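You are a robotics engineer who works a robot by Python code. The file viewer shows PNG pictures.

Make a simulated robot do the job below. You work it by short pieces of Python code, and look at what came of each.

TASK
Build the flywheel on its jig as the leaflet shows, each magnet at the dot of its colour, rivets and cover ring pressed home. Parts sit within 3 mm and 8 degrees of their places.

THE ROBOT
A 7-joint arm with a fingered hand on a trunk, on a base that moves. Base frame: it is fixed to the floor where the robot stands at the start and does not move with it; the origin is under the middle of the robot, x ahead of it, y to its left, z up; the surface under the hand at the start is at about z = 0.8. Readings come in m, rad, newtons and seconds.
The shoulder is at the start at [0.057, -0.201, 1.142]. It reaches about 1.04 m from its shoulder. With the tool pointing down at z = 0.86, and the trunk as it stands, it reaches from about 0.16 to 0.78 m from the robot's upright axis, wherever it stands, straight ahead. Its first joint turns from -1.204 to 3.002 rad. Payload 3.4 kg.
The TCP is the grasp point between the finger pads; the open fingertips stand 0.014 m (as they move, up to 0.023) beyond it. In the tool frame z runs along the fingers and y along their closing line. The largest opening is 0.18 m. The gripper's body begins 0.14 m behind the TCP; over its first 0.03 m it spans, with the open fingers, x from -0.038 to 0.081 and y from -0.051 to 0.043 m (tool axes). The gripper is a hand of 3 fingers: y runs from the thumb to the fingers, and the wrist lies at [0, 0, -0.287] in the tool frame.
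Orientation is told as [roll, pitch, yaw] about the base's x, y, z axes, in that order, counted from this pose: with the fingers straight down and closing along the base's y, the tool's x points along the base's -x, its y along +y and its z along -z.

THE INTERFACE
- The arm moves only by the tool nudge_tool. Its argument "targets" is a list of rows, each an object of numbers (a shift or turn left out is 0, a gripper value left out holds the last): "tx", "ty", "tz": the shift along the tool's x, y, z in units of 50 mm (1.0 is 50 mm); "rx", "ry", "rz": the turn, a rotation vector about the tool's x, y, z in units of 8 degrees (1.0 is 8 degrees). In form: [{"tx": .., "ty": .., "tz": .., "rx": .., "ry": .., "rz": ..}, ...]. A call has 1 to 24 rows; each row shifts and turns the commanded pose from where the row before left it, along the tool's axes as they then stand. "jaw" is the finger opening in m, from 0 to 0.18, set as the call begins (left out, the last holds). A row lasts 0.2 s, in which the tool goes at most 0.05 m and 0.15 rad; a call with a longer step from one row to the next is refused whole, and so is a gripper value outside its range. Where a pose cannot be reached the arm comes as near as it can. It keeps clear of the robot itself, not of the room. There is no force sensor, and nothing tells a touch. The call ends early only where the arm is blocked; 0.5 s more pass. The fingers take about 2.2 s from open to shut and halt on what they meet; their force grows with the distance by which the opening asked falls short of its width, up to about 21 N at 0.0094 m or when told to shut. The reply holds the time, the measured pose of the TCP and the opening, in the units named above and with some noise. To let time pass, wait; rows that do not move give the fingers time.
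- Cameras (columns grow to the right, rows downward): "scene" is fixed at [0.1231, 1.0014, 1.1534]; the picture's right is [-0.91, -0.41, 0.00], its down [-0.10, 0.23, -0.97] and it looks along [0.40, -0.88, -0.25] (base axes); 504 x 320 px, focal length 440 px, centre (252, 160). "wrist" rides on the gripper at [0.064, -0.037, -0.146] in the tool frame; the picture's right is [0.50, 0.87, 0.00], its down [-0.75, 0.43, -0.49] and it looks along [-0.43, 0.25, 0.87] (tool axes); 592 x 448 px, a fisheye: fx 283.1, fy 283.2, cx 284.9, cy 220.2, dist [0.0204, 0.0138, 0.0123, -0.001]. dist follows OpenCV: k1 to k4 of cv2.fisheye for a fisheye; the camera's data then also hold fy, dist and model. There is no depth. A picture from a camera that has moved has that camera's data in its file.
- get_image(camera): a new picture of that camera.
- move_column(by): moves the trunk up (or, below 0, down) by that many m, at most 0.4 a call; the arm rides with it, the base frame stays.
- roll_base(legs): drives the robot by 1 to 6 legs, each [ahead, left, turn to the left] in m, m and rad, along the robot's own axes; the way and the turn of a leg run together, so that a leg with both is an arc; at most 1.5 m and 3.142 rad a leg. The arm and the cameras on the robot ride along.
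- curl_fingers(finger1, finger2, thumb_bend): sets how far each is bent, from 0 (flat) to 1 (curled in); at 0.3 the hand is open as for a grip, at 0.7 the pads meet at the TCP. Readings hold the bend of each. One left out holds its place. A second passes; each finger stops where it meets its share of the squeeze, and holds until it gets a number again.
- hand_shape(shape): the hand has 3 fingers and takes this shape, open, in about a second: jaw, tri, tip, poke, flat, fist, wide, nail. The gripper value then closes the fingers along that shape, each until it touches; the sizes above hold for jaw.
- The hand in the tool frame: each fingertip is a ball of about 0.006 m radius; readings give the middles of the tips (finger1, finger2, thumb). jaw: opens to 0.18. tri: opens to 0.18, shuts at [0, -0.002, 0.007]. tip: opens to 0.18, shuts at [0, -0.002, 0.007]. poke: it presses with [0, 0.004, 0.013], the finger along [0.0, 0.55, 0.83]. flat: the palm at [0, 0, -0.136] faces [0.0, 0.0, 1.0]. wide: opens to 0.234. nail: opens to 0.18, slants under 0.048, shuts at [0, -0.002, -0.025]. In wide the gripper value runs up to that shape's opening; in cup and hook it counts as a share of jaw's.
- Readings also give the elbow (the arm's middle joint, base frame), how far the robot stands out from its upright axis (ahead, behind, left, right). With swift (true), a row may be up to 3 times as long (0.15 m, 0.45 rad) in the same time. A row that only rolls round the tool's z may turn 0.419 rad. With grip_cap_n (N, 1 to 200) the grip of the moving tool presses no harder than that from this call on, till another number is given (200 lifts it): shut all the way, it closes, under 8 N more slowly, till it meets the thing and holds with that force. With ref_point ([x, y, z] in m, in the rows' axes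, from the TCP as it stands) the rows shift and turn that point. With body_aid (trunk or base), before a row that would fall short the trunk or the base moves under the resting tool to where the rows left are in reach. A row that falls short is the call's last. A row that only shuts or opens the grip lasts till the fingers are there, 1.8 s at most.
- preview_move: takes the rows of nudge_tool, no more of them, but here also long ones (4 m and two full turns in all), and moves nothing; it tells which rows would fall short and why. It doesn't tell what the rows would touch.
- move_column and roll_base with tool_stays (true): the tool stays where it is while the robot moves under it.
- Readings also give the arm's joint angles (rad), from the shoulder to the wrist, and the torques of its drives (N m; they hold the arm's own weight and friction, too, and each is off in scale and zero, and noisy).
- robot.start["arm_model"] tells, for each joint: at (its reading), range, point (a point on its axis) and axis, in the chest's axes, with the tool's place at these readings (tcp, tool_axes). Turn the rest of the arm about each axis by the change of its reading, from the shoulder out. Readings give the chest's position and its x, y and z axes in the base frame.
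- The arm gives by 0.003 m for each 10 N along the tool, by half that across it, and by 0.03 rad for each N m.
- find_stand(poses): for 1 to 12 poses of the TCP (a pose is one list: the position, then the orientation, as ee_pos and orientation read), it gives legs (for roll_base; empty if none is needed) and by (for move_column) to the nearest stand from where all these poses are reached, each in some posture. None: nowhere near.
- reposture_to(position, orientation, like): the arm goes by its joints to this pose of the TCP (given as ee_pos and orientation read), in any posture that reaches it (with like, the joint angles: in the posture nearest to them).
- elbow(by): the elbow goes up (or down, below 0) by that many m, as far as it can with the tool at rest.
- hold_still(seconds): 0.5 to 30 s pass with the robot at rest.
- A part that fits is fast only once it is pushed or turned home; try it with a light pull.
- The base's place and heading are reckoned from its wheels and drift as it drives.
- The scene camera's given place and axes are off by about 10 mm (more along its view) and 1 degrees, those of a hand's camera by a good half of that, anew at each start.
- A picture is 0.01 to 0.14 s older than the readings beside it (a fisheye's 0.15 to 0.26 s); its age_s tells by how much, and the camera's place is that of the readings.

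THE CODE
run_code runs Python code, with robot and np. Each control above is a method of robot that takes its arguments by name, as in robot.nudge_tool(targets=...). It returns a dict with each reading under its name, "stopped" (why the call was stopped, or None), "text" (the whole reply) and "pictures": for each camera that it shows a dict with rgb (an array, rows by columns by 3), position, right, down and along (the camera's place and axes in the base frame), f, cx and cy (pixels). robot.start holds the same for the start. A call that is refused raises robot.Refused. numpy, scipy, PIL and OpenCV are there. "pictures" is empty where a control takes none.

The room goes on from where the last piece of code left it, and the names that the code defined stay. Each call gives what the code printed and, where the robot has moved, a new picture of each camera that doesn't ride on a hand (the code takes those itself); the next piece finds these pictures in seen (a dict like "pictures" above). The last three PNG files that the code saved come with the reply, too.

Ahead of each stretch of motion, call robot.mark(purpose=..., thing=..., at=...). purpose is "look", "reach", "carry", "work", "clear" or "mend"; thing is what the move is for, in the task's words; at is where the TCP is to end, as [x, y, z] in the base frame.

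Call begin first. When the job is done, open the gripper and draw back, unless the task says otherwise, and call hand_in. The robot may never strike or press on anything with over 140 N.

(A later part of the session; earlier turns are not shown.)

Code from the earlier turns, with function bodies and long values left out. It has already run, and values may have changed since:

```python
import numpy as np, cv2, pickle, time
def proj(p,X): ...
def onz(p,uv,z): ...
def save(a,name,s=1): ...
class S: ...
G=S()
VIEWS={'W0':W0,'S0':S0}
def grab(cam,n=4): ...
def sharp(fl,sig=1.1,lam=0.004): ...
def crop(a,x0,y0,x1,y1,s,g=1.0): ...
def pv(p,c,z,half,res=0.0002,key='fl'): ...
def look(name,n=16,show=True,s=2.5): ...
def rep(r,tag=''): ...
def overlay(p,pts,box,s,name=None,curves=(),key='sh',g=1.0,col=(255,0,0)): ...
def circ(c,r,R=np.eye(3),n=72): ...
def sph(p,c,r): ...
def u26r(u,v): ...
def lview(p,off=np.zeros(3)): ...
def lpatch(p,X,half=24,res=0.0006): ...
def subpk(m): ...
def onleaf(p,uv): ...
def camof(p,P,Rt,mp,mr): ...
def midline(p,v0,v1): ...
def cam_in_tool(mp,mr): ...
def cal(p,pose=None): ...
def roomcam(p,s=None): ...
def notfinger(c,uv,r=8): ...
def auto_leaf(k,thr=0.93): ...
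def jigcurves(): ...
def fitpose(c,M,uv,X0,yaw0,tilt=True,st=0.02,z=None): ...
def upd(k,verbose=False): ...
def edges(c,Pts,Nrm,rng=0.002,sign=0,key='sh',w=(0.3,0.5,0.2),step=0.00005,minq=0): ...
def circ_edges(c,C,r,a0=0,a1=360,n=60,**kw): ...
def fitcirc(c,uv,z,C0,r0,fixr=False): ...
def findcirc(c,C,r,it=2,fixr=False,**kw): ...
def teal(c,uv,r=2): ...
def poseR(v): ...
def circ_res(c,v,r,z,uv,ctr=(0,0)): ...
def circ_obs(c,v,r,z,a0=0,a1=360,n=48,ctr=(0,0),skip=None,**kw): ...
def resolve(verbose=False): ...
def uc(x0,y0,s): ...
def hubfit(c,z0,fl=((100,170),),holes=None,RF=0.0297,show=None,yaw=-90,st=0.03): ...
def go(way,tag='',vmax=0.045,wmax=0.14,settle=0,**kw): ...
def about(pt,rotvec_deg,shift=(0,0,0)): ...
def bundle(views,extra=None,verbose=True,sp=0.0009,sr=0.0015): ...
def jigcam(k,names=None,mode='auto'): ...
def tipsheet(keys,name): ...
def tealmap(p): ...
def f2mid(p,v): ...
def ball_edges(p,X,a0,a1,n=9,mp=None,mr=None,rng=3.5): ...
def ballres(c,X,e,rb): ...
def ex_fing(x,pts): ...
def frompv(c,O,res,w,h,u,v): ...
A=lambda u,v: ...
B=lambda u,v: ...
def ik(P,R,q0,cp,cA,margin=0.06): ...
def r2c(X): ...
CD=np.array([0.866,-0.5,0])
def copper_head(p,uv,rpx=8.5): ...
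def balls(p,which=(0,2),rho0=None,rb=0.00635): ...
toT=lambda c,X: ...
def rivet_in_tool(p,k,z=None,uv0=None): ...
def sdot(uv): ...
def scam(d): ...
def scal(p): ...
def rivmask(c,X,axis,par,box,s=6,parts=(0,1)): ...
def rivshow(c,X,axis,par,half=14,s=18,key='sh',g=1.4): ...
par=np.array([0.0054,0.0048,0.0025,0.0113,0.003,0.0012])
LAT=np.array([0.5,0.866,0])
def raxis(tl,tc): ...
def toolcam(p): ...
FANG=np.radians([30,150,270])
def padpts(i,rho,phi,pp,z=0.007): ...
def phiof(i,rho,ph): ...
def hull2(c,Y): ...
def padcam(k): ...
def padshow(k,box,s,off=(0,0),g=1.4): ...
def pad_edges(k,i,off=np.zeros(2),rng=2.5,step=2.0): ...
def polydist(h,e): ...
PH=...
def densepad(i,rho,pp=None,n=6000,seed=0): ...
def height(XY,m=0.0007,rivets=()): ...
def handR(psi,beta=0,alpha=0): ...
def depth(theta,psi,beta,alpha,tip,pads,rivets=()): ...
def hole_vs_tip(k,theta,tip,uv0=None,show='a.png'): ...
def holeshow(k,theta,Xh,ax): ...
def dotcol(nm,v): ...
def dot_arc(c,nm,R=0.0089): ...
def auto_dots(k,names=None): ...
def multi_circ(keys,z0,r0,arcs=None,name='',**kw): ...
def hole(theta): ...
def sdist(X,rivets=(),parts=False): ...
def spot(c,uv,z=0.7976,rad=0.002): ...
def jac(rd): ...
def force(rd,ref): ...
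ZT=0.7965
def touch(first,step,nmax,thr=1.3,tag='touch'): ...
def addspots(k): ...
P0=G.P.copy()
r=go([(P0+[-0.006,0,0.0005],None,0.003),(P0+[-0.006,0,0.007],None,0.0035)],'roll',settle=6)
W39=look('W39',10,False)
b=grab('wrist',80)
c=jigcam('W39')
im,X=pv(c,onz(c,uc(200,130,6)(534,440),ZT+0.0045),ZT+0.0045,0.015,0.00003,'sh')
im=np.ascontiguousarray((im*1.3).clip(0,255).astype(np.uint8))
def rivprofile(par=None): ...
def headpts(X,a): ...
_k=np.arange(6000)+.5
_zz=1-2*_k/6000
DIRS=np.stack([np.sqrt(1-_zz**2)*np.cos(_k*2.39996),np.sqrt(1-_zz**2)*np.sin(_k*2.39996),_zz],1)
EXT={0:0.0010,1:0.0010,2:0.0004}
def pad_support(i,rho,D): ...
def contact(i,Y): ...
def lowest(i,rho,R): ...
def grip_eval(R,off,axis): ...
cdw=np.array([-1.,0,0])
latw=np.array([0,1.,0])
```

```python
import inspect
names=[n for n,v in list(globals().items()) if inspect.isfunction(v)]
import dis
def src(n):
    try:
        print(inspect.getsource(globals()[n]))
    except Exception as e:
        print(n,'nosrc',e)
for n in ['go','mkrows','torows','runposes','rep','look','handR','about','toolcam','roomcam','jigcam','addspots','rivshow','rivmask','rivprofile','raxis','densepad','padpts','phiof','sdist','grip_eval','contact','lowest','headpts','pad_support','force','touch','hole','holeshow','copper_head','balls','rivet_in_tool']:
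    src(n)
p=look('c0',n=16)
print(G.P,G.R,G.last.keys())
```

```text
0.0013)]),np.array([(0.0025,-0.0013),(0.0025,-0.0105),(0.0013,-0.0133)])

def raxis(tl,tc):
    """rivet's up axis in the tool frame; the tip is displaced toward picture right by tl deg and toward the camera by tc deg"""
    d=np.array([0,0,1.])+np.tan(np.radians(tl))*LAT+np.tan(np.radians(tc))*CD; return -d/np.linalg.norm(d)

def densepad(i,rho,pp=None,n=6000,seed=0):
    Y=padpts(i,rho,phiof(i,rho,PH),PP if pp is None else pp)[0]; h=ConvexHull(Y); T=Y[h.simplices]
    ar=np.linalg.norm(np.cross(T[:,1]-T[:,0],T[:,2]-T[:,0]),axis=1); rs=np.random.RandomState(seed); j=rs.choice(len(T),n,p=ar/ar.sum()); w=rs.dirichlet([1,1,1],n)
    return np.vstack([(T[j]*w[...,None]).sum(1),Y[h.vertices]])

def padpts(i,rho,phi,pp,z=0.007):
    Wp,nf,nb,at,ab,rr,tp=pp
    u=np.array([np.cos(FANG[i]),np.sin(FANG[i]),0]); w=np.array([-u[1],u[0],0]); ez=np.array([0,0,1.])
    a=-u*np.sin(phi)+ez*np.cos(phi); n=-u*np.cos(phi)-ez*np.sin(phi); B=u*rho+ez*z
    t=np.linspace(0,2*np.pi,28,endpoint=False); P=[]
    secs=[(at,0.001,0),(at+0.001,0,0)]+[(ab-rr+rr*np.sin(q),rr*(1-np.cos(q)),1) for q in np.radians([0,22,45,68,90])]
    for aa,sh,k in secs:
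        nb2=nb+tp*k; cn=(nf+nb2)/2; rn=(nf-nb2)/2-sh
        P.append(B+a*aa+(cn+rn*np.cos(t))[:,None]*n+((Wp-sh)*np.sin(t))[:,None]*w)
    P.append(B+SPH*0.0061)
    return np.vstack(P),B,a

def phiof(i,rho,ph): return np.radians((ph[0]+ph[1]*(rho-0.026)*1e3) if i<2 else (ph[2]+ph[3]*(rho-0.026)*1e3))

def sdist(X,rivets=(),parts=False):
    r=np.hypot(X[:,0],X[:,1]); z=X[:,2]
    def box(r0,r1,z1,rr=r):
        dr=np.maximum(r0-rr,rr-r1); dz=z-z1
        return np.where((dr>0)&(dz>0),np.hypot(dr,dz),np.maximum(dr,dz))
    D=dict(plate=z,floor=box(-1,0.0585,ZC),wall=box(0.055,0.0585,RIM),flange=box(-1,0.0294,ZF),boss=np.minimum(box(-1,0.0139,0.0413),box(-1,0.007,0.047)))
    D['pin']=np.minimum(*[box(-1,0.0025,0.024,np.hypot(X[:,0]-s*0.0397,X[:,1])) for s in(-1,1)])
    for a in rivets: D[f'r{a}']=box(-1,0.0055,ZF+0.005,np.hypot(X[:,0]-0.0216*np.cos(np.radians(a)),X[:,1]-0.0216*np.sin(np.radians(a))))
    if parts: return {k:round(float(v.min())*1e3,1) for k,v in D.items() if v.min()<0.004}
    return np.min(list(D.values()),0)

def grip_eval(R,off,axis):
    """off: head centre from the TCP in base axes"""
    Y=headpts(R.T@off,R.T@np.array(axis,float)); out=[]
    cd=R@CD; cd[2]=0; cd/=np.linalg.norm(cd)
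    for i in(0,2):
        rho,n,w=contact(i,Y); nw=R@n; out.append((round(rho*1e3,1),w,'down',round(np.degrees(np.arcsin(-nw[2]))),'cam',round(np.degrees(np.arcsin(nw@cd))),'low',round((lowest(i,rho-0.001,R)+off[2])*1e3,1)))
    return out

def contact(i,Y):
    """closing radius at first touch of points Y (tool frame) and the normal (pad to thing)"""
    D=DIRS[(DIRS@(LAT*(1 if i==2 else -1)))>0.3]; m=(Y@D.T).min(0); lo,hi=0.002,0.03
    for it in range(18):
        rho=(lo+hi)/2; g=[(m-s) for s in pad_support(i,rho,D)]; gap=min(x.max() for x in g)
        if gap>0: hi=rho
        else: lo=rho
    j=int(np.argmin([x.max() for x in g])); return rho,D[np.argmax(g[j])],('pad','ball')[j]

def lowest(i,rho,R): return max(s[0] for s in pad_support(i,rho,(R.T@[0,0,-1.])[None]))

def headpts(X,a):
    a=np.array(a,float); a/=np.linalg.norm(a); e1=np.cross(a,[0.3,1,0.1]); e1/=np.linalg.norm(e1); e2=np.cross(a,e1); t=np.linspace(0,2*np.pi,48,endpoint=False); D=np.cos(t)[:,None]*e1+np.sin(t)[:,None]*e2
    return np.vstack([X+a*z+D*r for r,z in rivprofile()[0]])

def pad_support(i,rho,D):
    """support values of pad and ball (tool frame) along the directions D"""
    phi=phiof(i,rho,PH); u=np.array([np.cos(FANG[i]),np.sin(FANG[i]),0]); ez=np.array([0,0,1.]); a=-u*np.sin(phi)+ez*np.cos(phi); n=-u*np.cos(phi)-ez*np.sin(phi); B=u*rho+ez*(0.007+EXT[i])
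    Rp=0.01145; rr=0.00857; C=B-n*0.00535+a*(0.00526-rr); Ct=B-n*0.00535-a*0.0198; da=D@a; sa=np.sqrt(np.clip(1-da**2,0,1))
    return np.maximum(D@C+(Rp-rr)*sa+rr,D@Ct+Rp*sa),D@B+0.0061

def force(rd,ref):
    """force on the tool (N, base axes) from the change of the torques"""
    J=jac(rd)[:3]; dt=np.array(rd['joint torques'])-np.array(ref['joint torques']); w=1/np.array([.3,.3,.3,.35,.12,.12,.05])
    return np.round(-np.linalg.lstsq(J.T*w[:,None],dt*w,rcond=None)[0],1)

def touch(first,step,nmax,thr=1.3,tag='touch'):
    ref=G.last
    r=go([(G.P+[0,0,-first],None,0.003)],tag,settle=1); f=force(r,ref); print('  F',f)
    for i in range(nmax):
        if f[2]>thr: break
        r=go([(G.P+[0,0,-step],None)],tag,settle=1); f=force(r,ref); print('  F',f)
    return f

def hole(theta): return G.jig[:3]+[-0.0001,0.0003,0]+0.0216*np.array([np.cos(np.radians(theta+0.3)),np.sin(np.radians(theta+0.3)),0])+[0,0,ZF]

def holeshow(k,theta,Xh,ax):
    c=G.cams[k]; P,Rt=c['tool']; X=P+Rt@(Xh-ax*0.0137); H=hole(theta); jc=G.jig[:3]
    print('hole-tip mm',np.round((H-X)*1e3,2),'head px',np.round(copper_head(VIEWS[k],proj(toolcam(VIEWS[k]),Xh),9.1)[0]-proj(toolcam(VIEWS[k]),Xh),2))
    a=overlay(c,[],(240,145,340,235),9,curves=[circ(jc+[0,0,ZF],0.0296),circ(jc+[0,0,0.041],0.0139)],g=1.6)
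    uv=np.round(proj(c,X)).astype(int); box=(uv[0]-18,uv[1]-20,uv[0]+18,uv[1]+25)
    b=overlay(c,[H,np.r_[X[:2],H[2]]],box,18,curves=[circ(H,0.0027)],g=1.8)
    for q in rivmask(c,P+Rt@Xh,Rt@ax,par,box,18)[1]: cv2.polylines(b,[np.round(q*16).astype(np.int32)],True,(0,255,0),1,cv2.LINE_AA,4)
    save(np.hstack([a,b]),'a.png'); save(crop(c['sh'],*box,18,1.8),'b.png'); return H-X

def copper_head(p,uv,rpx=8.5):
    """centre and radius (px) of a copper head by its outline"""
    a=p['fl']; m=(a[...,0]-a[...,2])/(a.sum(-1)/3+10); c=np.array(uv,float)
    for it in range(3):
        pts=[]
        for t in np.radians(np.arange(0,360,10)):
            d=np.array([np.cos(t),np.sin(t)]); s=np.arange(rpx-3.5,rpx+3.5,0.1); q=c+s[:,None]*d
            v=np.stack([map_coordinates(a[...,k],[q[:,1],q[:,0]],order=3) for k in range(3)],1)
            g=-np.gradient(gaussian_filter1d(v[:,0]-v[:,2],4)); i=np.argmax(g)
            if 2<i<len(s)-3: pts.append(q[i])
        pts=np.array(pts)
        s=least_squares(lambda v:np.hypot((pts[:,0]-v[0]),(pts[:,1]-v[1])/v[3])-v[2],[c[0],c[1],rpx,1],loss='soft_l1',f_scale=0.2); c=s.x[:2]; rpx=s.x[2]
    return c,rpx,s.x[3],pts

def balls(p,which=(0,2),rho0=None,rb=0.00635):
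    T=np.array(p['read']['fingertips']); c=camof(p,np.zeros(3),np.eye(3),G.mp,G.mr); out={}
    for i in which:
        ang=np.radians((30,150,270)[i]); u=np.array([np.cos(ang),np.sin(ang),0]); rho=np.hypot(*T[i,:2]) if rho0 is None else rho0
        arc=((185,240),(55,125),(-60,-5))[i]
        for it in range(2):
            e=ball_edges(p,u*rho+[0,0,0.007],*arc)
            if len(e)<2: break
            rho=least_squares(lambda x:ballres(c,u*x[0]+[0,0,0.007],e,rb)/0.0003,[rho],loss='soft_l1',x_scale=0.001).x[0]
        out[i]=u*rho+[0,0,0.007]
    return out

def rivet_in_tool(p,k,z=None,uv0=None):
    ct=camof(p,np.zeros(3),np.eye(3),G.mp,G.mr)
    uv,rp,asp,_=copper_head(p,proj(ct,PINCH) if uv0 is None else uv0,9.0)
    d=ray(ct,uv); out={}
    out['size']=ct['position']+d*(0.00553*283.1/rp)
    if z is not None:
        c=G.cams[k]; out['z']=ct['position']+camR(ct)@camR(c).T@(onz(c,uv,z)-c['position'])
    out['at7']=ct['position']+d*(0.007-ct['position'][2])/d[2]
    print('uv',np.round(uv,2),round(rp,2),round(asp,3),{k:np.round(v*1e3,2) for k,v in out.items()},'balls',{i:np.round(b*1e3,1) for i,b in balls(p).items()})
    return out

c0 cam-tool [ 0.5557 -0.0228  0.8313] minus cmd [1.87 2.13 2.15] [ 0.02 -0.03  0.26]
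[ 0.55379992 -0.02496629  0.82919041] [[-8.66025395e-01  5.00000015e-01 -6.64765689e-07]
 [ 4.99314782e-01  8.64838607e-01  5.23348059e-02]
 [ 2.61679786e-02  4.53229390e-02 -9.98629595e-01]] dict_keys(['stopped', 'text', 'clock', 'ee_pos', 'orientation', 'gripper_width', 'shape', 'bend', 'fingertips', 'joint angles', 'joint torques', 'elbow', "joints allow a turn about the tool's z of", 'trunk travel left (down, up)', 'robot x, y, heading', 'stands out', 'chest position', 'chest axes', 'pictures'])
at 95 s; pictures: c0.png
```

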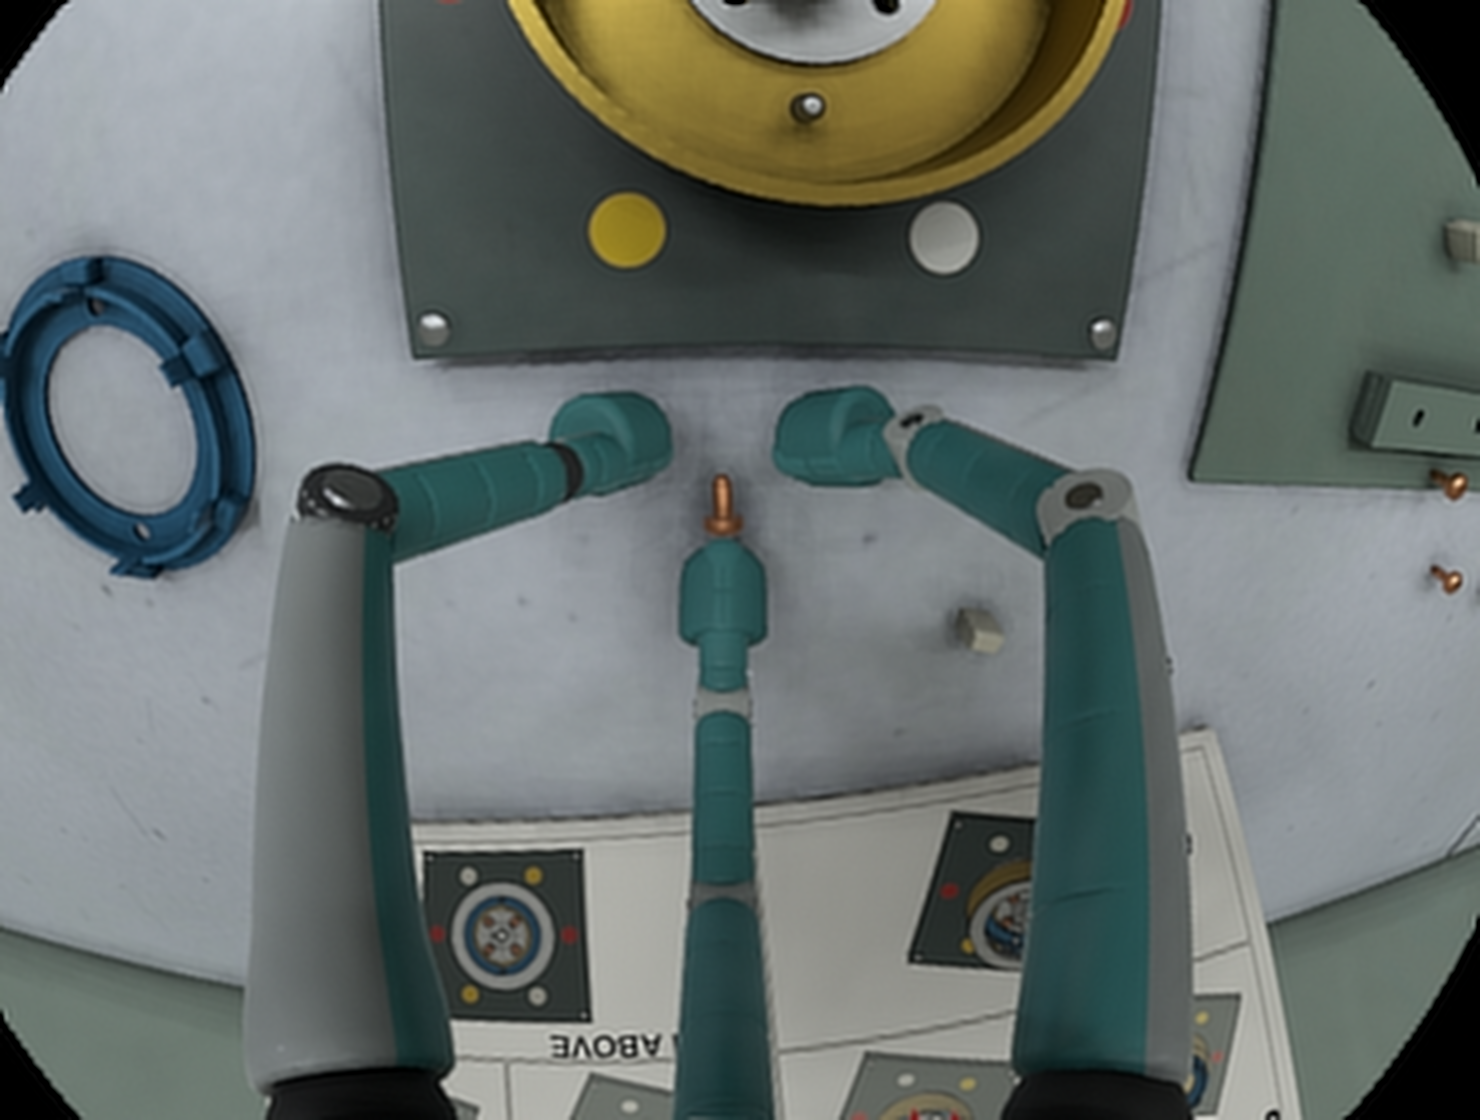

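```python
addspots('c0'); c=jigcam('c0'); print(np.round(c['tool'][0],4))
def lying(yaw,droop=19):
    d=np.array([np.cos(np.radians(yaw))*np.cos(np.radians(droop)),np.sin(np.radians(yaw))*np.cos(np.radians(droop)),-np.sin(np.radians(droop))]); return -d
def copperness(a): return (a[...,0]-a[...,2])
def rivfit(c,X0,ax0,free='xy yaw',half=16,s=4,occl=None):
    """fit the rivet's silhouette to the copper-coloured pixels"""
    uv=np.round(proj(c,X0-np.array(ax0)*0.004)).astype(int); box=(uv[0]-half,uv[1]-half,uv[0]+half,uv[1]+half)
    return box
X0=np.array([0.5745,-0.018,ZT+0.0057])
ims=[rivshow(c,X0,lying(180),par,half=18,s=16), crop(c['sh'],*rivfit(c,X0,lying(180),half=18),16,1.4)]
save(np.hstack(ims),'a.png')
for al in (5,0,-5,-12):
  for be in (3,5):
    R=handR(-30,be,al); cd=R@CD
    for cs in (0.009,0.011,0.013):
        # height such that the lower pad is 0.4 mm over the bench at rho 10
        low=max(lowest(i,0.010,R) for i in(0,2)); zt=ZT+0.0004+low
        tz=0.0
        # head at camera-side offset cs in the tool frame
        h=ZT+0.0057-zt; t=(h-cs*(R@CD)[2])/R[2,2]; off=R@(CD*cs+np.array([0,0,t]))
        print(al,be,cs,'toolz',round(t*1e3,1),'zt',round(zt,4),grip_eval(R,off,lying(180)),'f2',round((zt-lowest(1,0.041,R)-ZT)*1e3,1))
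```

```text
c0 ['spA', 'L7', 'Yf', 'Wf'] d [ 0.1  0.6 -1.5] [ 0.04  0.01 -0.05] res 0.2 tool-cmd [-0.3  5.5  0.6]
[ 0.5535 -0.0194  0.8298]
5 3 0.009 toolz 14.4 zt 0.8157 [(11.2, 'pad', 'down', 26, 'cam', -4, 'low', np.float64(5.3)), (10.2, 'pad', 'down', 31, 'cam', 1, 'low', np.float64(4.1))] f2 -3.5
5 3 0.011 toolz 14.5 zt 0.8157 [(11.3, 'pad', 'down', 26, 'cam', 4, 'low', np.float64(5.3)), (9.9, 'pad', 'down', 30, 'cam', 8, 'low', np.float64(4.1))] f2 -3.5
5 3 0.013 toolz 14.7 zt 0.8157 [(10.9, 'pad', 'down', 26, 'cam', 16, 'low', np.float64(5.3)), (9.0, 'pad', 'down', 30, 'cam', 20, 'low', np.float64(4.1))] f2 -3.5
5 5 0.009 toolz 13.8 zt 0.8151 [(11.5, 'pad', 'down', 28, 'cam', -4, 'low', np.float64(5.2)), (10.5, 'pad', 'down', 25, 'cam', 0, 'low', np.float64(5.2))] f2 -4.0
5 5 0.011 toolz 14.0 zt 0.8151 [(11.5, 'pad', 'down', 27, 'cam', 3, 'low', np.float64(5.2)), (10.4, 'pad', 'down', 26, 'cam', 9, 'low', np.float64(5.2))] f2 -4.0
5 5 0.013 toolz 14.2 zt 0.8151 [(11.1, 'pad', 'down', 26, 'cam', 14, 'low', np.float64(5.3)), (9.6, 'pad', 'down', 25, 'cam', 20, 'low', np.float64(5.2))] f2 -4.0
0 3 0.009 toolz 14.4 zt 0.8165 [(11.2, 'pad', 'down', 25, 'cam', -7, 'low', np.float64(5.3)), (10.2, 'pad', 'down', 29, 'cam', -4, 'low', np.float64(4.0))] f2 1.7
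0 3 0.011 toolz 14.4 zt 0.8165 [(11.4, 'pad', 'down', 28, 'cam', -1, 'low', np.float64(5.3)), (10.1, 'pad', 'down', 29, 'cam', 7, 'low', np.float64(4.0))] f2 1.7
0 3 0.013 toolz 14.4 zt 0.8165 [(11.1, 'pad', 'down', 25, 'cam', 12, 'low', np.float64(5.3)), (9.5, 'pad', 'down', 29, 'cam', 17, 'low', np.float64(4.0))] f2 1.7
0 5 0.009 toolz 13.8 zt 0.816 [(11.4, 'pad', 'down', 25, 'cam', -8, 'low', np.float64(5.2)), (10.5, 'pad', 'down', 24, 'cam', -5, 'low', np.float64(5.1))] f2 1.1
0 5 0.011 toolz 13.8 zt 0.816 [(11.6, 'pad', 'down', 27, 'cam', 0, 'low', np.float64(5.2)), (10.5, 'pad', 'down', 26, 'cam', 4, 'low', np.float64(5.1))] f2 1.1
0 5 0.013 toolz 13.8 zt 0.816 [(11.3, 'pad', 'down', 25, 'cam', 10, 'low', np.float64(5.3)), (10.0, 'pad', 'down', 26, 'cam', 15, 'low', np.float64(5.1))] f2 1.1
-5 3 0.009 toolz 14.4 zt 0.8173 [(11.2, 'pad', 'down', 27, 'cam', -7, 'low', np.float64(5.3)), (10.1, 'pad', 'down', 31, 'cam', -8, 'low', np.float64(4.0))] f2 6.8
-5 3 0.011 toolz 14.2 zt 0.8173 [(11.4, 'pad', 'down', 25, 'cam', -2, 'low', np.float64(5.3)), (10.2, 'pad', 'down', 28, 'cam', 2, 'low', np.float64(4.0))] f2 6.8
-5 3 0.013 toolz 14.0 zt 0.8173 [(11.3, 'pad', 'down', 24, 'cam', 8, 'low', np.float64(5.3)), (9.8, 'pad', 'down', 29, 'cam', 13, 'low', np.float64(4.0))] f2 6.8
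-5 5 0.009 toolz 13.9 zt 0.8167 [(11.4, 'pad', 'down', 27, 'cam', -9, 'low', np.float64(5.3)), (10.4, 'pad', 'down', 27, 'cam', -6, 'low', np.float64(5.1))] f2 6.2
-5 5 0.011 toolz 13.7 zt 0.8167 [(11.6, 'pad', 'down', 25, 'cam', -3, 'low', np.float64(5.2)), (10.6, 'pad', 'down', 25, 'cam', 0, 'low', np.float64(5.1))] f2 6.2
-5 5 0.013 toolz 13.5 zt 0.8167 [(11.5, 'pad', 'down', 26, 'cam', 8, 'low', np.float64(5.3)), (10.3, 'pad', 'down', 25, 'cam', 11, 'low', np.float64(5.1))] f2 6.2
-12 3 0.009 toolz 14.5 zt 0.8182 [(11.1, 'pad', 'down', 28, 'cam', -9, 'low', np.float64(5.3)), (9.9, 'pad', 'down', 31, 'cam', -9, 'low', np.float64(4.0))] f2 13.9
-12 3 0.011 toolz 14.1 zt 0.8182 [(11.4, 'pad', 'down', 25, 'cam', -7, 'low', np.float64(5.3)), (10.3, 'pad', 'down', 30, 'cam', -3, 'low', np.float64(4.1))] f2 13.9
-12 3 0.013 toolz 13.6 zt 0.8182 [(11.5, 'pad', 'down', 25, 'cam', 5, 'low', np.float64(5.3)), (10.2, 'pad', 'down', 27, 'cam', 9, 'low', np.float64(4.1))] f2 13.9
-12 5 0.009 toolz 14.0 zt 0.8177 [(11.3, 'pad', 'down', 25, 'cam', -9, 'low', np.float64(5.3)), (10.3, 'pad', 'down', 24, 'cam', -7, 'low', np.float64(5.1))] f2 13.3
-12 5 0.011 toolz 13.5 zt 0.8177 [(11.6, 'pad', 'down', 24, 'cam', -6, 'low', np.float64(5.3)), (10.6, 'pad', 'down', 24, 'cam', -3, 'low', np.float64(5.2))] f2 13.3
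-12 5 0.013 toolz 13.1 zt 0.8177 [(11.7, 'pad', 'down', 25, 'cam', 4, 'low', np.float64(5.3)), (10.6, 'pad', 'down', 23, 'cam', 7, 'low', np.float64(5.2))] f2 13.3
at 95 s; pictures: a.png
```

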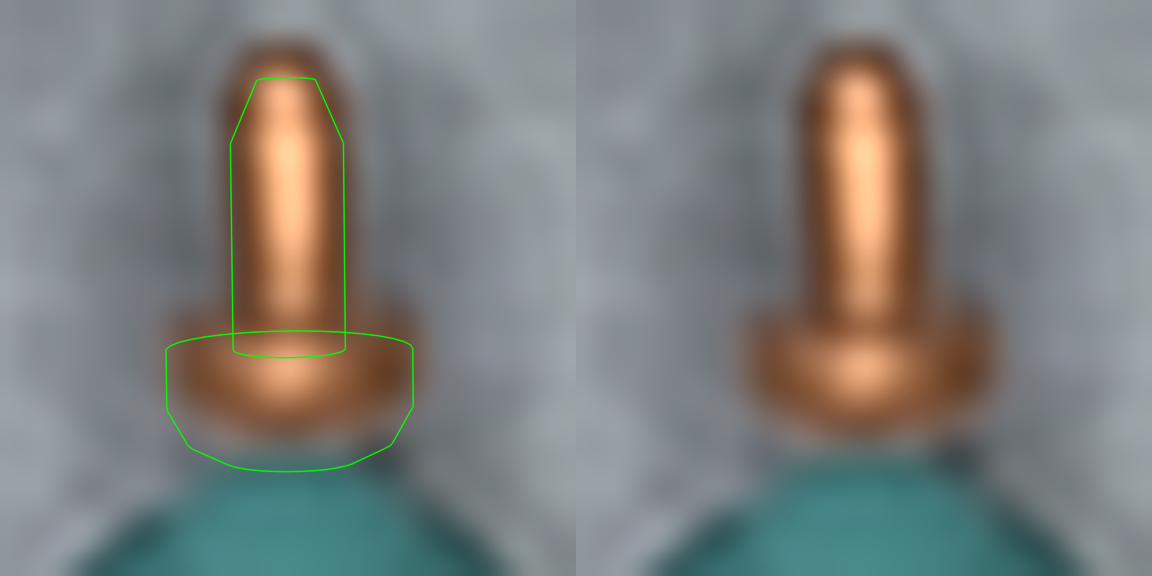

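```python
def bend(rho): return round(0.645+(20.1-rho)/214,4)
X1=np.array([0.5729,-0.0181,ZT+0.0057])
R=handR(-30,5,-5); off=R@(CD*0.0115+np.array([0,0,0.0137])); T=X1-off; print('tool room',T)
Pc=T-np.array([-0.0003,0.0055,0.0006])
robot.mark(purpose='mend',thing='fallen rivet',at=[float(v) for v in Pc])
go([(np.r_[Pc[0]-0.008,Pc[1],G.P[2]-0.002],None,0.02),(Pc+[0,0,0.002],R,0.006)],'over',settle=0)
r=robot.curl_fingers(finger1=bend(15.5),finger2=bend(41),thumb_bend=bend(14.5)); rep(r,'curl')
p=look('c1'); addspots('c1'); c=jigcam('c1'); print(np.round(c['tool'][0],4),'wanted',np.round(T,4))
print({i:np.round(b*1e3,1) for i,b in balls(p).items()})
save(np.hstack([rivshow(c,X1,lying(180),par,half=40,s=8), crop(c['sh'],*rivfit(c,X1,lying(180),half=40),8,1.4)]),'a.png')
```

```text
tool room [ 0.58316354 -0.01933609  0.81679678]
over t=96.6 pos=[ 0.5841 -0.0214  0.8208] err_mm=[0.6 3.4 2.6] rpy=[  6.6  -1.7 -29.7] rerr=[-0.08  0.23  0.42] w=0.0278 stop=None
   q [1.775, 1.031, -1.759, 1.499, 1.655, -1.34, -0.597] tips [[0.0175, 0.0108, 0.0071], [-0.0186, 0.0098, 0.0083], [0.0003, -0.0212, 0.0079]] bend [0.64, 0.64, 0.64]
curl t=98.0 pos=[ 0.5841 -0.0215  0.8208] err_mm=[0.6 3.3 2.6] rpy=[  6.6  -1.7 -29.7] rerr=[-0.08  0.23  0.42] w=0.0095 stop=None
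   q [1.775, 1.033, -1.759, 1.501, 1.655, -1.34, -0.597] tips [[0.0143, 0.0086, 0.0069], [-0.0356, 0.0207, 0.0074], [0.0003, -0.0132, 0.0083]] bend [0.66, 0.55, 0.68]
c1 cam-tool [ 0.5836 -0.0206  0.8198] minus cmd [0.18 4.27 1.58] [-0.01  0.25  0.45]
c1 ['spB', 'L7', 'Yf', 'Wf'] d [ 1.2 -1.  -0.7] [-0.05 -0.02 -0.07] res 0.31 tool-cmd [-1.   6.1  0.9]
[ 0.5825 -0.0187  0.8191] wanted [ 0.5832 -0.0193  0.8168]
{0: array([13.7,  7.9,  7. ]), 2: array([ -0. , -13.4,   7. ])}
at 98 s; pictures: scene, c1.png, a.png
```

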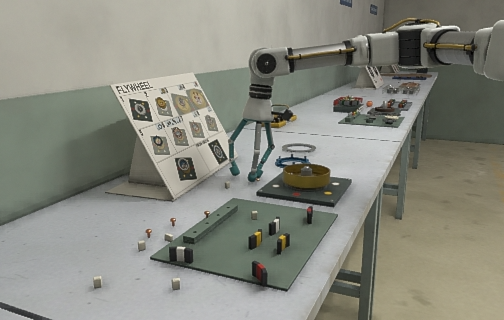

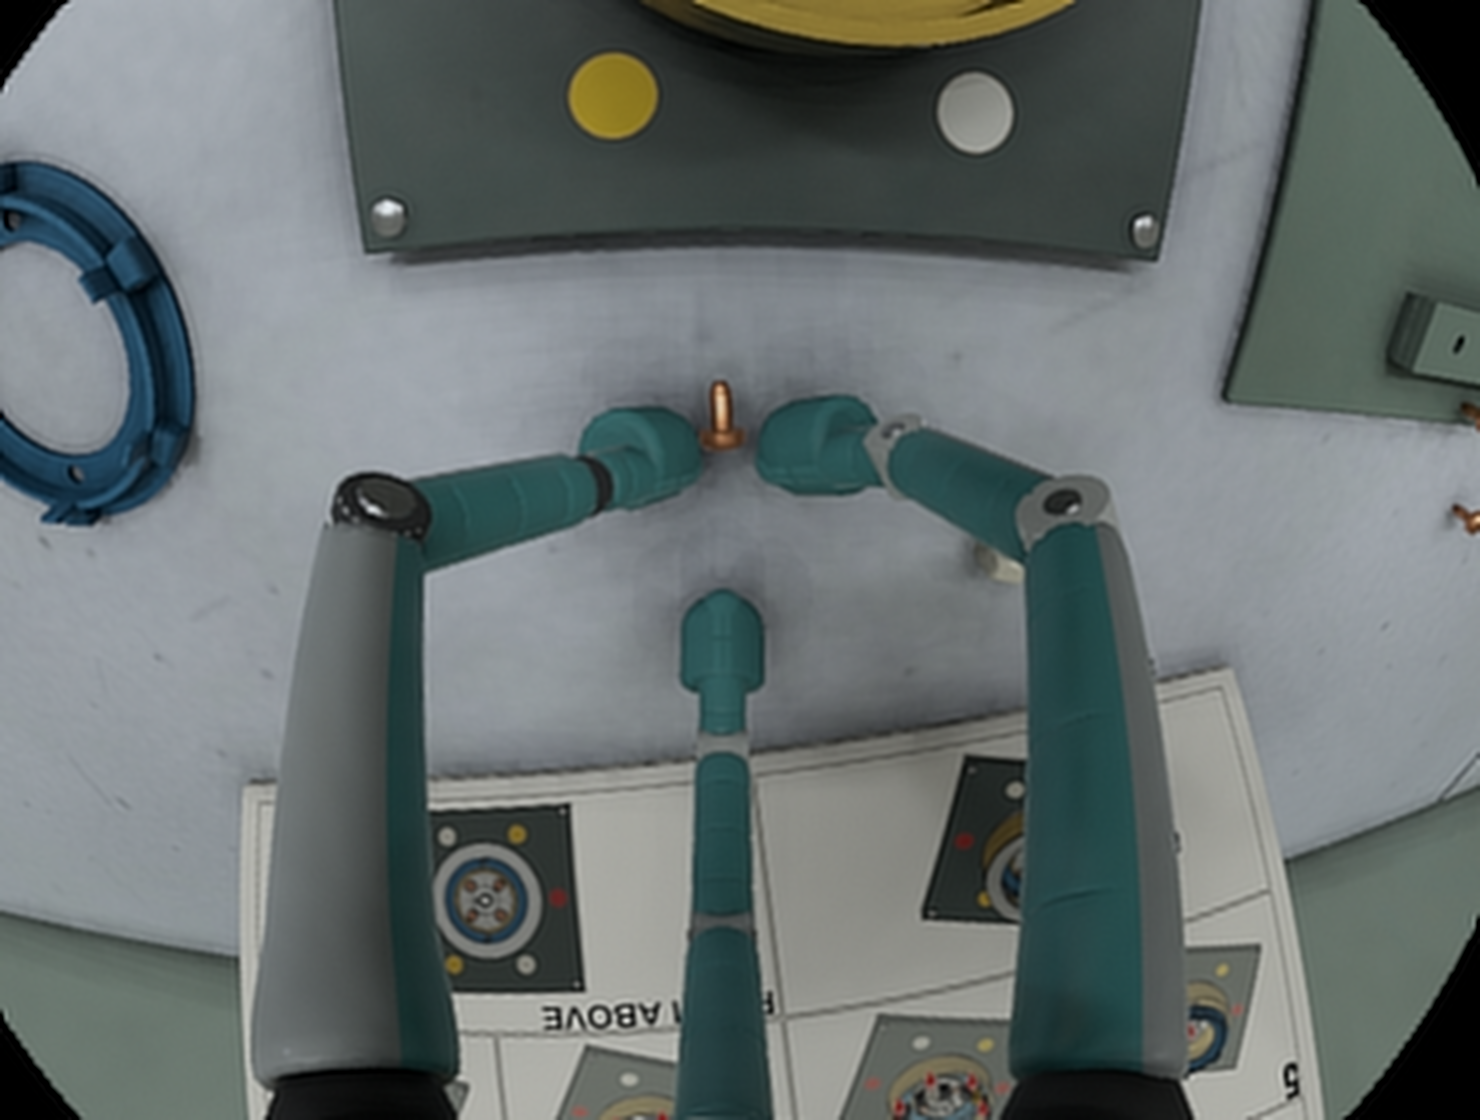

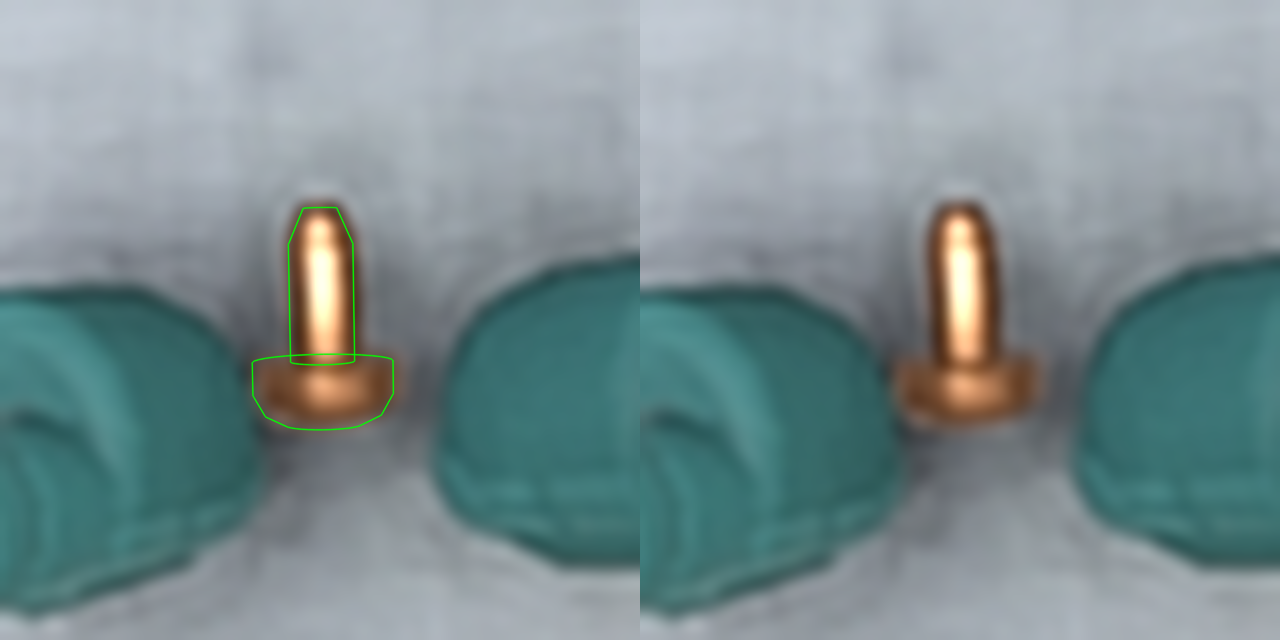

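```python
ref=G.last
r=go([(G.P+[0.0003,-0.0006,-0.0024],None,0.003)],'down',settle=2); print(force(r,ref))
p=look('c2',show=False); addspots('c2'); c=jigcam('c2'); print(np.round(c['tool'][0],4),'wanted',np.round(T,4))
save(np.hstack([rivshow(c,X1,lying(180),par,half=40,s=8), crop(c['sh'],*rivfit(c,X1,lying(180),half=40),8,1.4)]),'a.png')
P_,R_=c['tool']; print([round((P_[2]-lowest(i,rho,R_)-ZT)*1e3,2) for i,rho in((0,0.0158),(2,0.0134),(0,0.0104),(2,0.0094))])
```

```text
down t=98.8 pos=[ 0.587  -0.0238  0.8183] err_mm=[3.2 1.6 2.5] rpy=[  6.6  -1.7 -29.7] rerr=[-0.08  0.23  0.42] w=0.0095 stop=None
   q [1.77, 1.031, -1.759, 1.496, 1.655, -1.335, -0.602] tips [[0.0143, 0.0086, 0.0069], [-0.0368, 0.0218, 0.008], [0.0003, -0.0132, 0.0083]] bend [0.66, 0.54, 0.68]
[-0.2 -0.   0.6]
c2 cam-tool [ 0.5859 -0.0229  0.8175] minus cmd [2.12 2.5  1.74] [-0.05  0.2   0.41]
c2 ['spB', 'L7', 'Yf', 'Wf'] d [-0.8 -0.1 -0.7] [-0.05  0.03 -0.04] res 0.21 tool-cmd [-1.   5.2  1. ]
[ 0.5827 -0.0202  0.8168] wanted [ 0.5832 -0.0193  0.8168]
[np.float64(1.04), np.float64(0.48), np.float64(0.52), np.float64(0.71)]
at 99 s; pictures: scene, a.png
```

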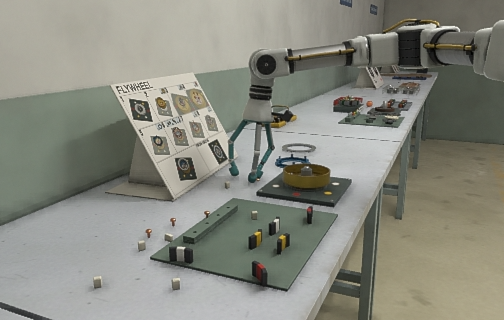

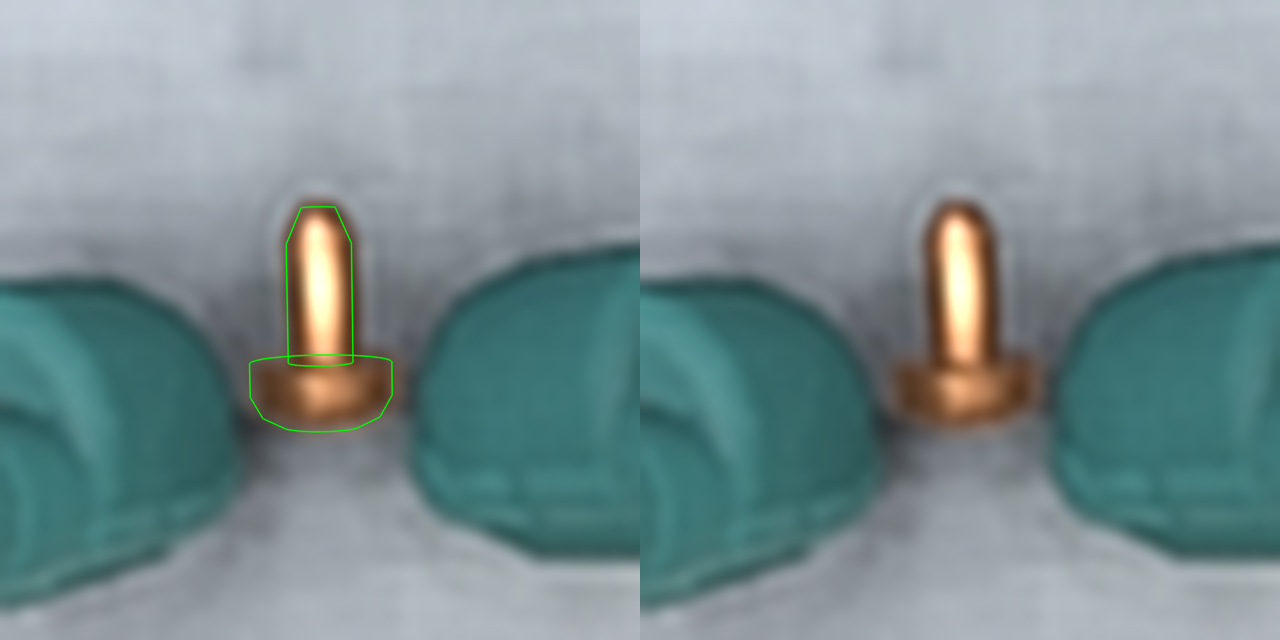

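```python
ref=G.last
r=robot.curl_fingers(finger1=bend(10.6),thumb_bend=bend(10.2)); rep(r,'pinch'); print(force(r,ref))
p=look('c3',show=False); addspots('c3'); c=jigcam('c3'); print(np.round(c['tool'][0],4))
print({i:np.round(b*1e3,1) for i,b in balls(p).items()})
save(np.hstack([rivshow(c,X1,lying(180),par,half=40,s=8), crop(c['sh'],*rivfit(c,X1,lying(180),half=40),8,1.4)]),'a.png')
```

```text
pinch t=99.7 pos=[ 0.587  -0.0238  0.8182] err_mm=[3.2 1.6 2.4] rpy=[  6.6  -1.7 -29.7] rerr=[-0.08  0.23  0.42] w=0.0027 stop=None
   q [1.77, 1.031, -1.759, 1.496, 1.655, -1.335, -0.602] tips [[0.01, 0.0066, 0.0074], [-0.0368, 0.0218, 0.008], [-0.0002, -0.0087, 0.0082]] bend [0.68, 0.54, 0.69]
[ 0.3  0.2 -0.7]
c3 cam-tool [ 0.5859 -0.0228  0.8174] minus cmd [2.11 2.59 1.63] [-0.05  0.2   0.41]
c3 ['spB', 'L7', 'Yf', 'Wf'] d [-0.8 -0.1 -1.1] [-0.05  0.02 -0.04] res 0.19 tool-cmd [-1.   5.3  0.5]
[ 0.5828 -0.0201  0.8163]
{0: array([9.9, 5.7, 7. ]), 2: array([-0. , -9.7,  7. ])}
at 100 s; pictures: scene, a.png
```

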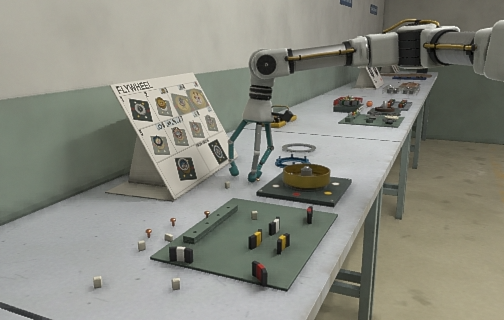

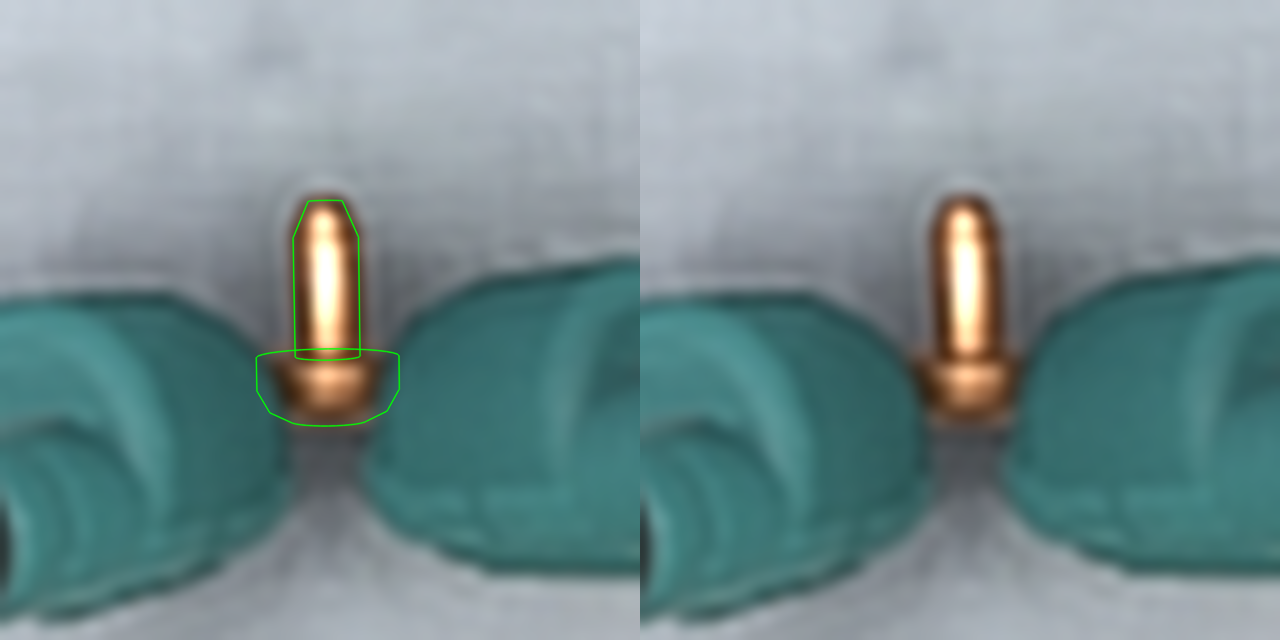

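```python
r=robot.curl_fingers(finger1=bend(9.6),thumb_bend=bend(9.4)); rep(r,'pinch')
p=look('c4',show=False); print({i:np.round(b*1e3,1) for i,b in balls(p).items()})
r=go([(G.P+[0,0,0.008],None,0.004)],'lift',settle=2)
p=look('c5',show=False); addspots('c5'); c=jigcam('c5'); print(np.round(c['tool'][0],4))
print({i:np.round(b*1e3,1) for i,b in balls(p).items()})
box=(258,140,318,200)
save(np.hstack([crop(VIEWS[k]['sh'],*box,8,1.4) for k in('c3','c4','c5')]),'a.png')
```

```text
pinch t=100.6 pos=[ 0.587  -0.0238  0.8182] err_mm=[3.2 1.6 2.4] rpy=[  6.6  -1.7 -29.7] rerr=[-0.08  0.23  0.42] w=0.0008 stop=None
   q [1.77, 1.031, -1.759, 1.496, 1.655, -1.335, -0.602] tips [[0.0075, 0.0051, 0.0071], [-0.0368, 0.0218, 0.008], [-0.0002, -0.0087, 0.0082]] bend [0.69, 0.54, 0.69]
c4 cam-tool [ 0.5859 -0.023   0.8174] minus cmd [2.11 2.48 1.63] [-0.06  0.2   0.4 ]
{0: array([7.7, 4.5, 7. ]), 2: array([-0. , -9.7,  7. ])}
lift t=101.5 pos=[ 0.5853 -0.0238  0.826 ] err_mm=[1.5 1.6 2.2] rpy=[  6.6  -1.7 -29.7] rerr=[-0.08  0.23  0.42] w=0.0007 stop=None
   q [1.778, 1.033, -1.752, 1.497, 1.656, -1.351, -0.6] tips [[0.007, 0.0058, 0.007], [-0.0368, 0.0218, 0.008], [-0.0002, -0.0087, 0.0082]] bend [0.69, 0.54, 0.69]
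c5 cam-tool [ 0.5851 -0.023   0.8257] minus cmd [1.32 2.45 1.88] [-0.06  0.24  0.39]
c5 ['spB', 'L7', 'Yf', 'Wf'] d [ 0.   0.1 -2.6] [-0.01 -0.01 -0.03] res 0.05 tool-cmd [-1.   5.4 -0.7]
[ 0.5828 -0.02    0.8231]
{0: array([7.7, 4.4, 7. ]), 2: array([-0. , -9.7,  7. ])}
at 102 s; pictures: scene, a.png
```

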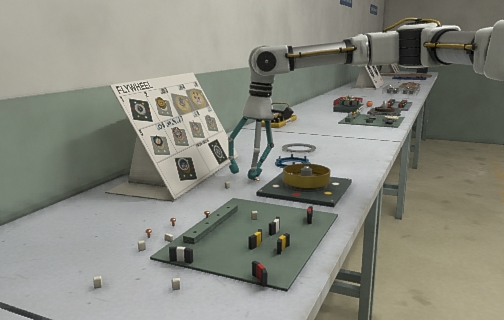

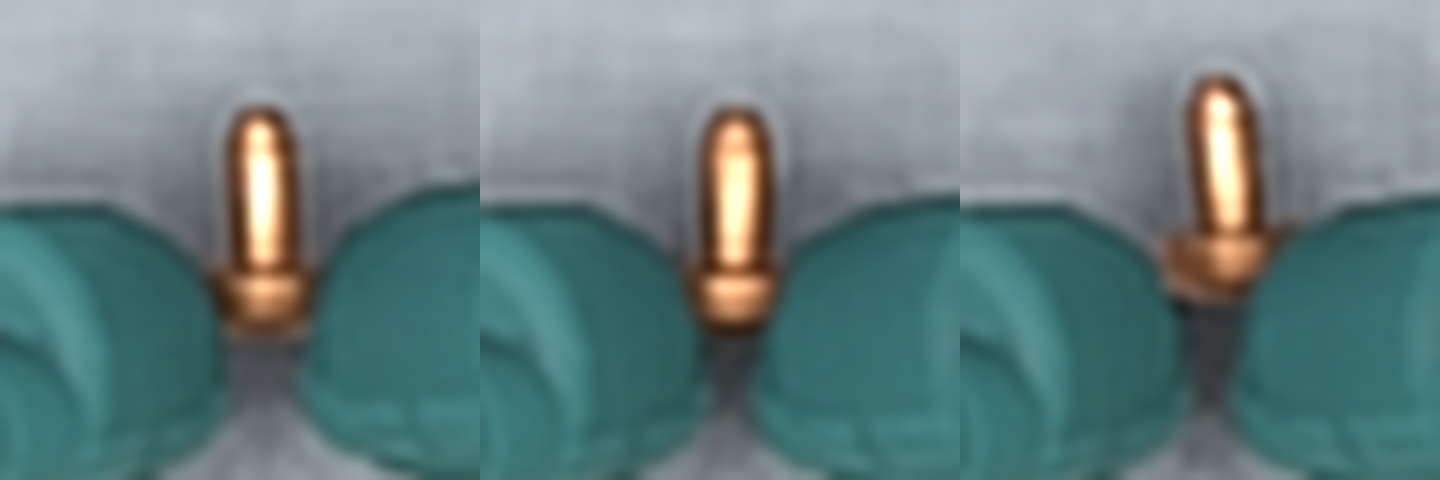

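```python
for k,p in VIEWS.items():
    rd=p.get('read',{})
    if 'clock' in rd and rd['clock']>35: print(k,rd['clock'],np.round(p['cmd'][0],4),rd['orientation'],rd['bend'],[round(float(np.hypot(*t[:2]))*1e3,1) for t in rd['fingertips']])
```

```text
W14 38.2 [ 0.4275 -0.005   0.892 ] [0.001, -0.001, -1.728] [0.66, 0.65, 0.66] [18.2, 18.5, 12.9]
W15 39.1 [ 0.4254 -0.0047  0.887 ] [0.019, 0.002, -1.728] [0.66, 0.65, 0.66] [16.3, 18.5, 13.7]
W16 40.7 [ 0.4249 -0.0032  0.866 ] [0.019, 0.002, -1.71] [0.66, 0.65, 0.66] [16.3, 19.2, 13.7]
W17 41.9 [ 0.4249 -0.0032  0.8465] [0.019, 0.002, -1.71] [0.66, 0.65, 0.66] [16.3, 19.0, 13.7]
W18 45.4 [ 0.4249 -0.0032  0.895 ] [0.001, -0.001, -1.71] [0.61, 0.61, 0.61] [26.4, 26.9, 26.2]
S1 45.4 [ 0.4249 -0.0032  0.895 ] [0.001, -0.001, -1.71] [0.61, 0.61, 0.61] [26.4, 26.9, 26.2]
W19 47.9 [0.4229 0.2556 0.895 ] [0.001, -0.002, -1.708] [0.61, 0.61, 0.61] [26.4, 26.9, 26.2]
S2 47.9 [0.4229 0.2556 0.895 ] [0.001, -0.002, -1.708] [0.61, 0.61, 0.61] [26.4, 26.9, 26.2]
W20 52.0 [0.6125 0.1676 0.839 ] [-0.002, -0.004, -1.303] [0.61, 0.54, 0.62] [26.2, 41.2, 24.3]
W21 53.4 [0.6114 0.1641 0.8178] [0.0, -0.008, -1.305] [0.64, 0.54, 0.64] [19.9, 41.2, 20.1]
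W22 54.3 [0.6114 0.1641 0.8178] [-0.001, -0.005, -1.304] [0.66, 0.54, 0.66] [15.4, 41.2, 15.4]
W23 55.5 [0.6114 0.1641 0.8178] [-0.001, -0.005, -1.304] [0.68, 0.54, 0.68] [11.9, 41.2, 10.0]
W24 57.7 [0.6114 0.1641 0.8778] [0.002, -0.008, -1.305] [0.68, 0.54, 0.68] [10.6, 41.2, 10.6]
S3 57.7 [0.6114 0.1641 0.8778] [0.002, -0.008, -1.305] [0.68, 0.54, 0.68] [10.6, 41.2, 10.6]
W25 60.4 [0.4149 0.0029 0.8738] [0.081, 0.015, -1.372] [0.68, 0.54, 0.68] [10.6, 41.2, 10.6]
W26 61.9 [0.4156 0.0037 0.8518] [0.081, 0.015, -1.372] [0.68, 0.54, 0.68] [10.6, 41.2, 10.6]
W27 63.2 [0.4162 0.0033 0.8455] [0.081, 0.015, -1.372] [0.68, 0.54, 0.68] [10.6, 41.2, 10.6]
W28 64.6 [0.4164 0.0036 0.8435] [0.081, 0.015, -1.372] [0.68, 0.54, 0.68] [10.3, 41.2, 10.6]
W29 67.2 [0.4164 0.0036 0.8444] [0.081, 0.015, -1.372] [0.66, 0.54, 0.66] [15.7, 41.2, 15.0]
W30 74.1 [0.4025 0.0335 0.8742] [0.042, 0.03, 1.59] [0.66, 0.54, 0.66] [15.7, 41.2, 14.7]
W31 75.7 [0.4014 0.0343 0.8444] [0.042, 0.03, 1.59] [0.66, 0.54, 0.66] [15.7, 41.2, 14.7]
W32 77.7 [0.4014 0.0343 0.8444] [0.042, 0.028, 1.59] [0.68, 0.54, 0.7] [9.0, 41.2, 7.0]
W33 79.4 [0.4019 0.0335 0.8884] [0.042, 0.028, 1.59] [0.68, 0.54, 0.7] [9.0, 41.2, 7.0]
W34 83.9 [ 0.6048 -0.0254  0.8232] [0.041, 0.019, -0.518] [0.68, 0.54, 0.7] [9.0, 41.2, 7.0]
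S4 83.9 [ 0.6048 -0.0254  0.8232] [0.041, 0.019, -0.518] [0.68, 0.54, 0.7] [9.0, 41.2, 7.0]
W35 85.7 [ 0.6048 -0.0254  0.816 ] [0.041, 0.019, -0.518] [0.68, 0.54, 0.7] [9.0, 41.2, 7.0]
W36 87.7 [ 0.6048 -0.0254  0.819 ] [0.041, 0.019, -0.518] [0.64, 0.58, 0.64] [20.6, 33.3, 21.2]
W37 90.7 [ 0.5758 -0.025   0.8187] [0.041, 0.019, -0.518] [0.64, 0.63, 0.64] [20.6, 20.9, 21.2]
W38 92.7 [ 0.5598 -0.025   0.8222] [0.048, 0.026, -0.518] [0.64, 0.63, 0.64] [20.6, 21.2, 21.2]
W39 95.2 [ 0.5538 -0.025   0.8292] [0.046, 0.026, -0.519] [0.64, 0.64, 0.64] [20.6, 21.0, 21.2]
c0 95.2 [ 0.5538 -0.025   0.8292] [0.046, 0.026, -0.519] [0.64, 0.64, 0.64] [20.6, 21.0, 21.2]
c1 98.0 [ 0.5835 -0.0248  0.8182] [0.116, -0.029, -0.518] [0.66, 0.55, 0.68] [16.7, 41.2, 13.2]
c2 98.8 [ 0.5838 -0.0254  0.8158] [0.116, -0.029, -0.518] [0.66, 0.54, 0.68] [16.7, 42.8, 13.2]
c3 99.7 [ 0.5838 -0.0254  0.8158] [0.116, -0.029, -0.518] [0.68, 0.54, 0.69] [12.0, 42.8, 8.7]
c4 100.6 [ 0.5838 -0.0254  0.8158] [0.116, -0.029, -0.518] [0.69, 0.54, 0.69] [9.1, 42.8, 8.7]
c5 101.5 [ 0.5838 -0.0254  0.8238] [0.116, -0.029, -0.518] [0.69, 0.54, 0.69] [9.1, 42.8, 8.7]
at 102 s; pictures: none, as the robot has not moved
```

```python
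box=(263,150,313,200)
def sheet(keys,box,s=7,ncol=4,g=1.5,name='a.png'):
    ims=[]
    for k in keys:
        im=np.ascontiguousarray(crop(VIEWS[k]['sh'],*box,s,g)); cv2.putText(im,k,(4,16),cv2.FONT_HERSHEY_SIMPLEX,0.55,(255,255,0),1,cv2.LINE_AA); ims.append(im)
    while len(ims)%ncol: ims.append(np.zeros_like(ims[0]))
    save(np.vstack([np.hstack(ims[i:i+ncol]) for i in range(0,len(ims),ncol)]),name)
sheet(['W22','W23','W24','W25','W26','W27','W28','W29','W31','W32','W33','W34'],box)
for k in ['W22','W23','W24','W25','W26','W27','W28']:
    p=VIEWS[k]; uv,rp,_,_=copper_head(p,(288,178),9.0); print(k,np.round(uv,2),round(rp,2))
```

```text
W22 [288.52 185.5 ] 9.2
W23 [289.63 181.6 ] 7.01
W24 [  289.   31980.31] 290.53
W25 [289.07 185.63] 8.4
W26 [288.88 186.22] 8.65
W27 [288.98 183.16] 7.29
W28 [288.42 185.73] 9.04
at 102 s; pictures: a.png
```

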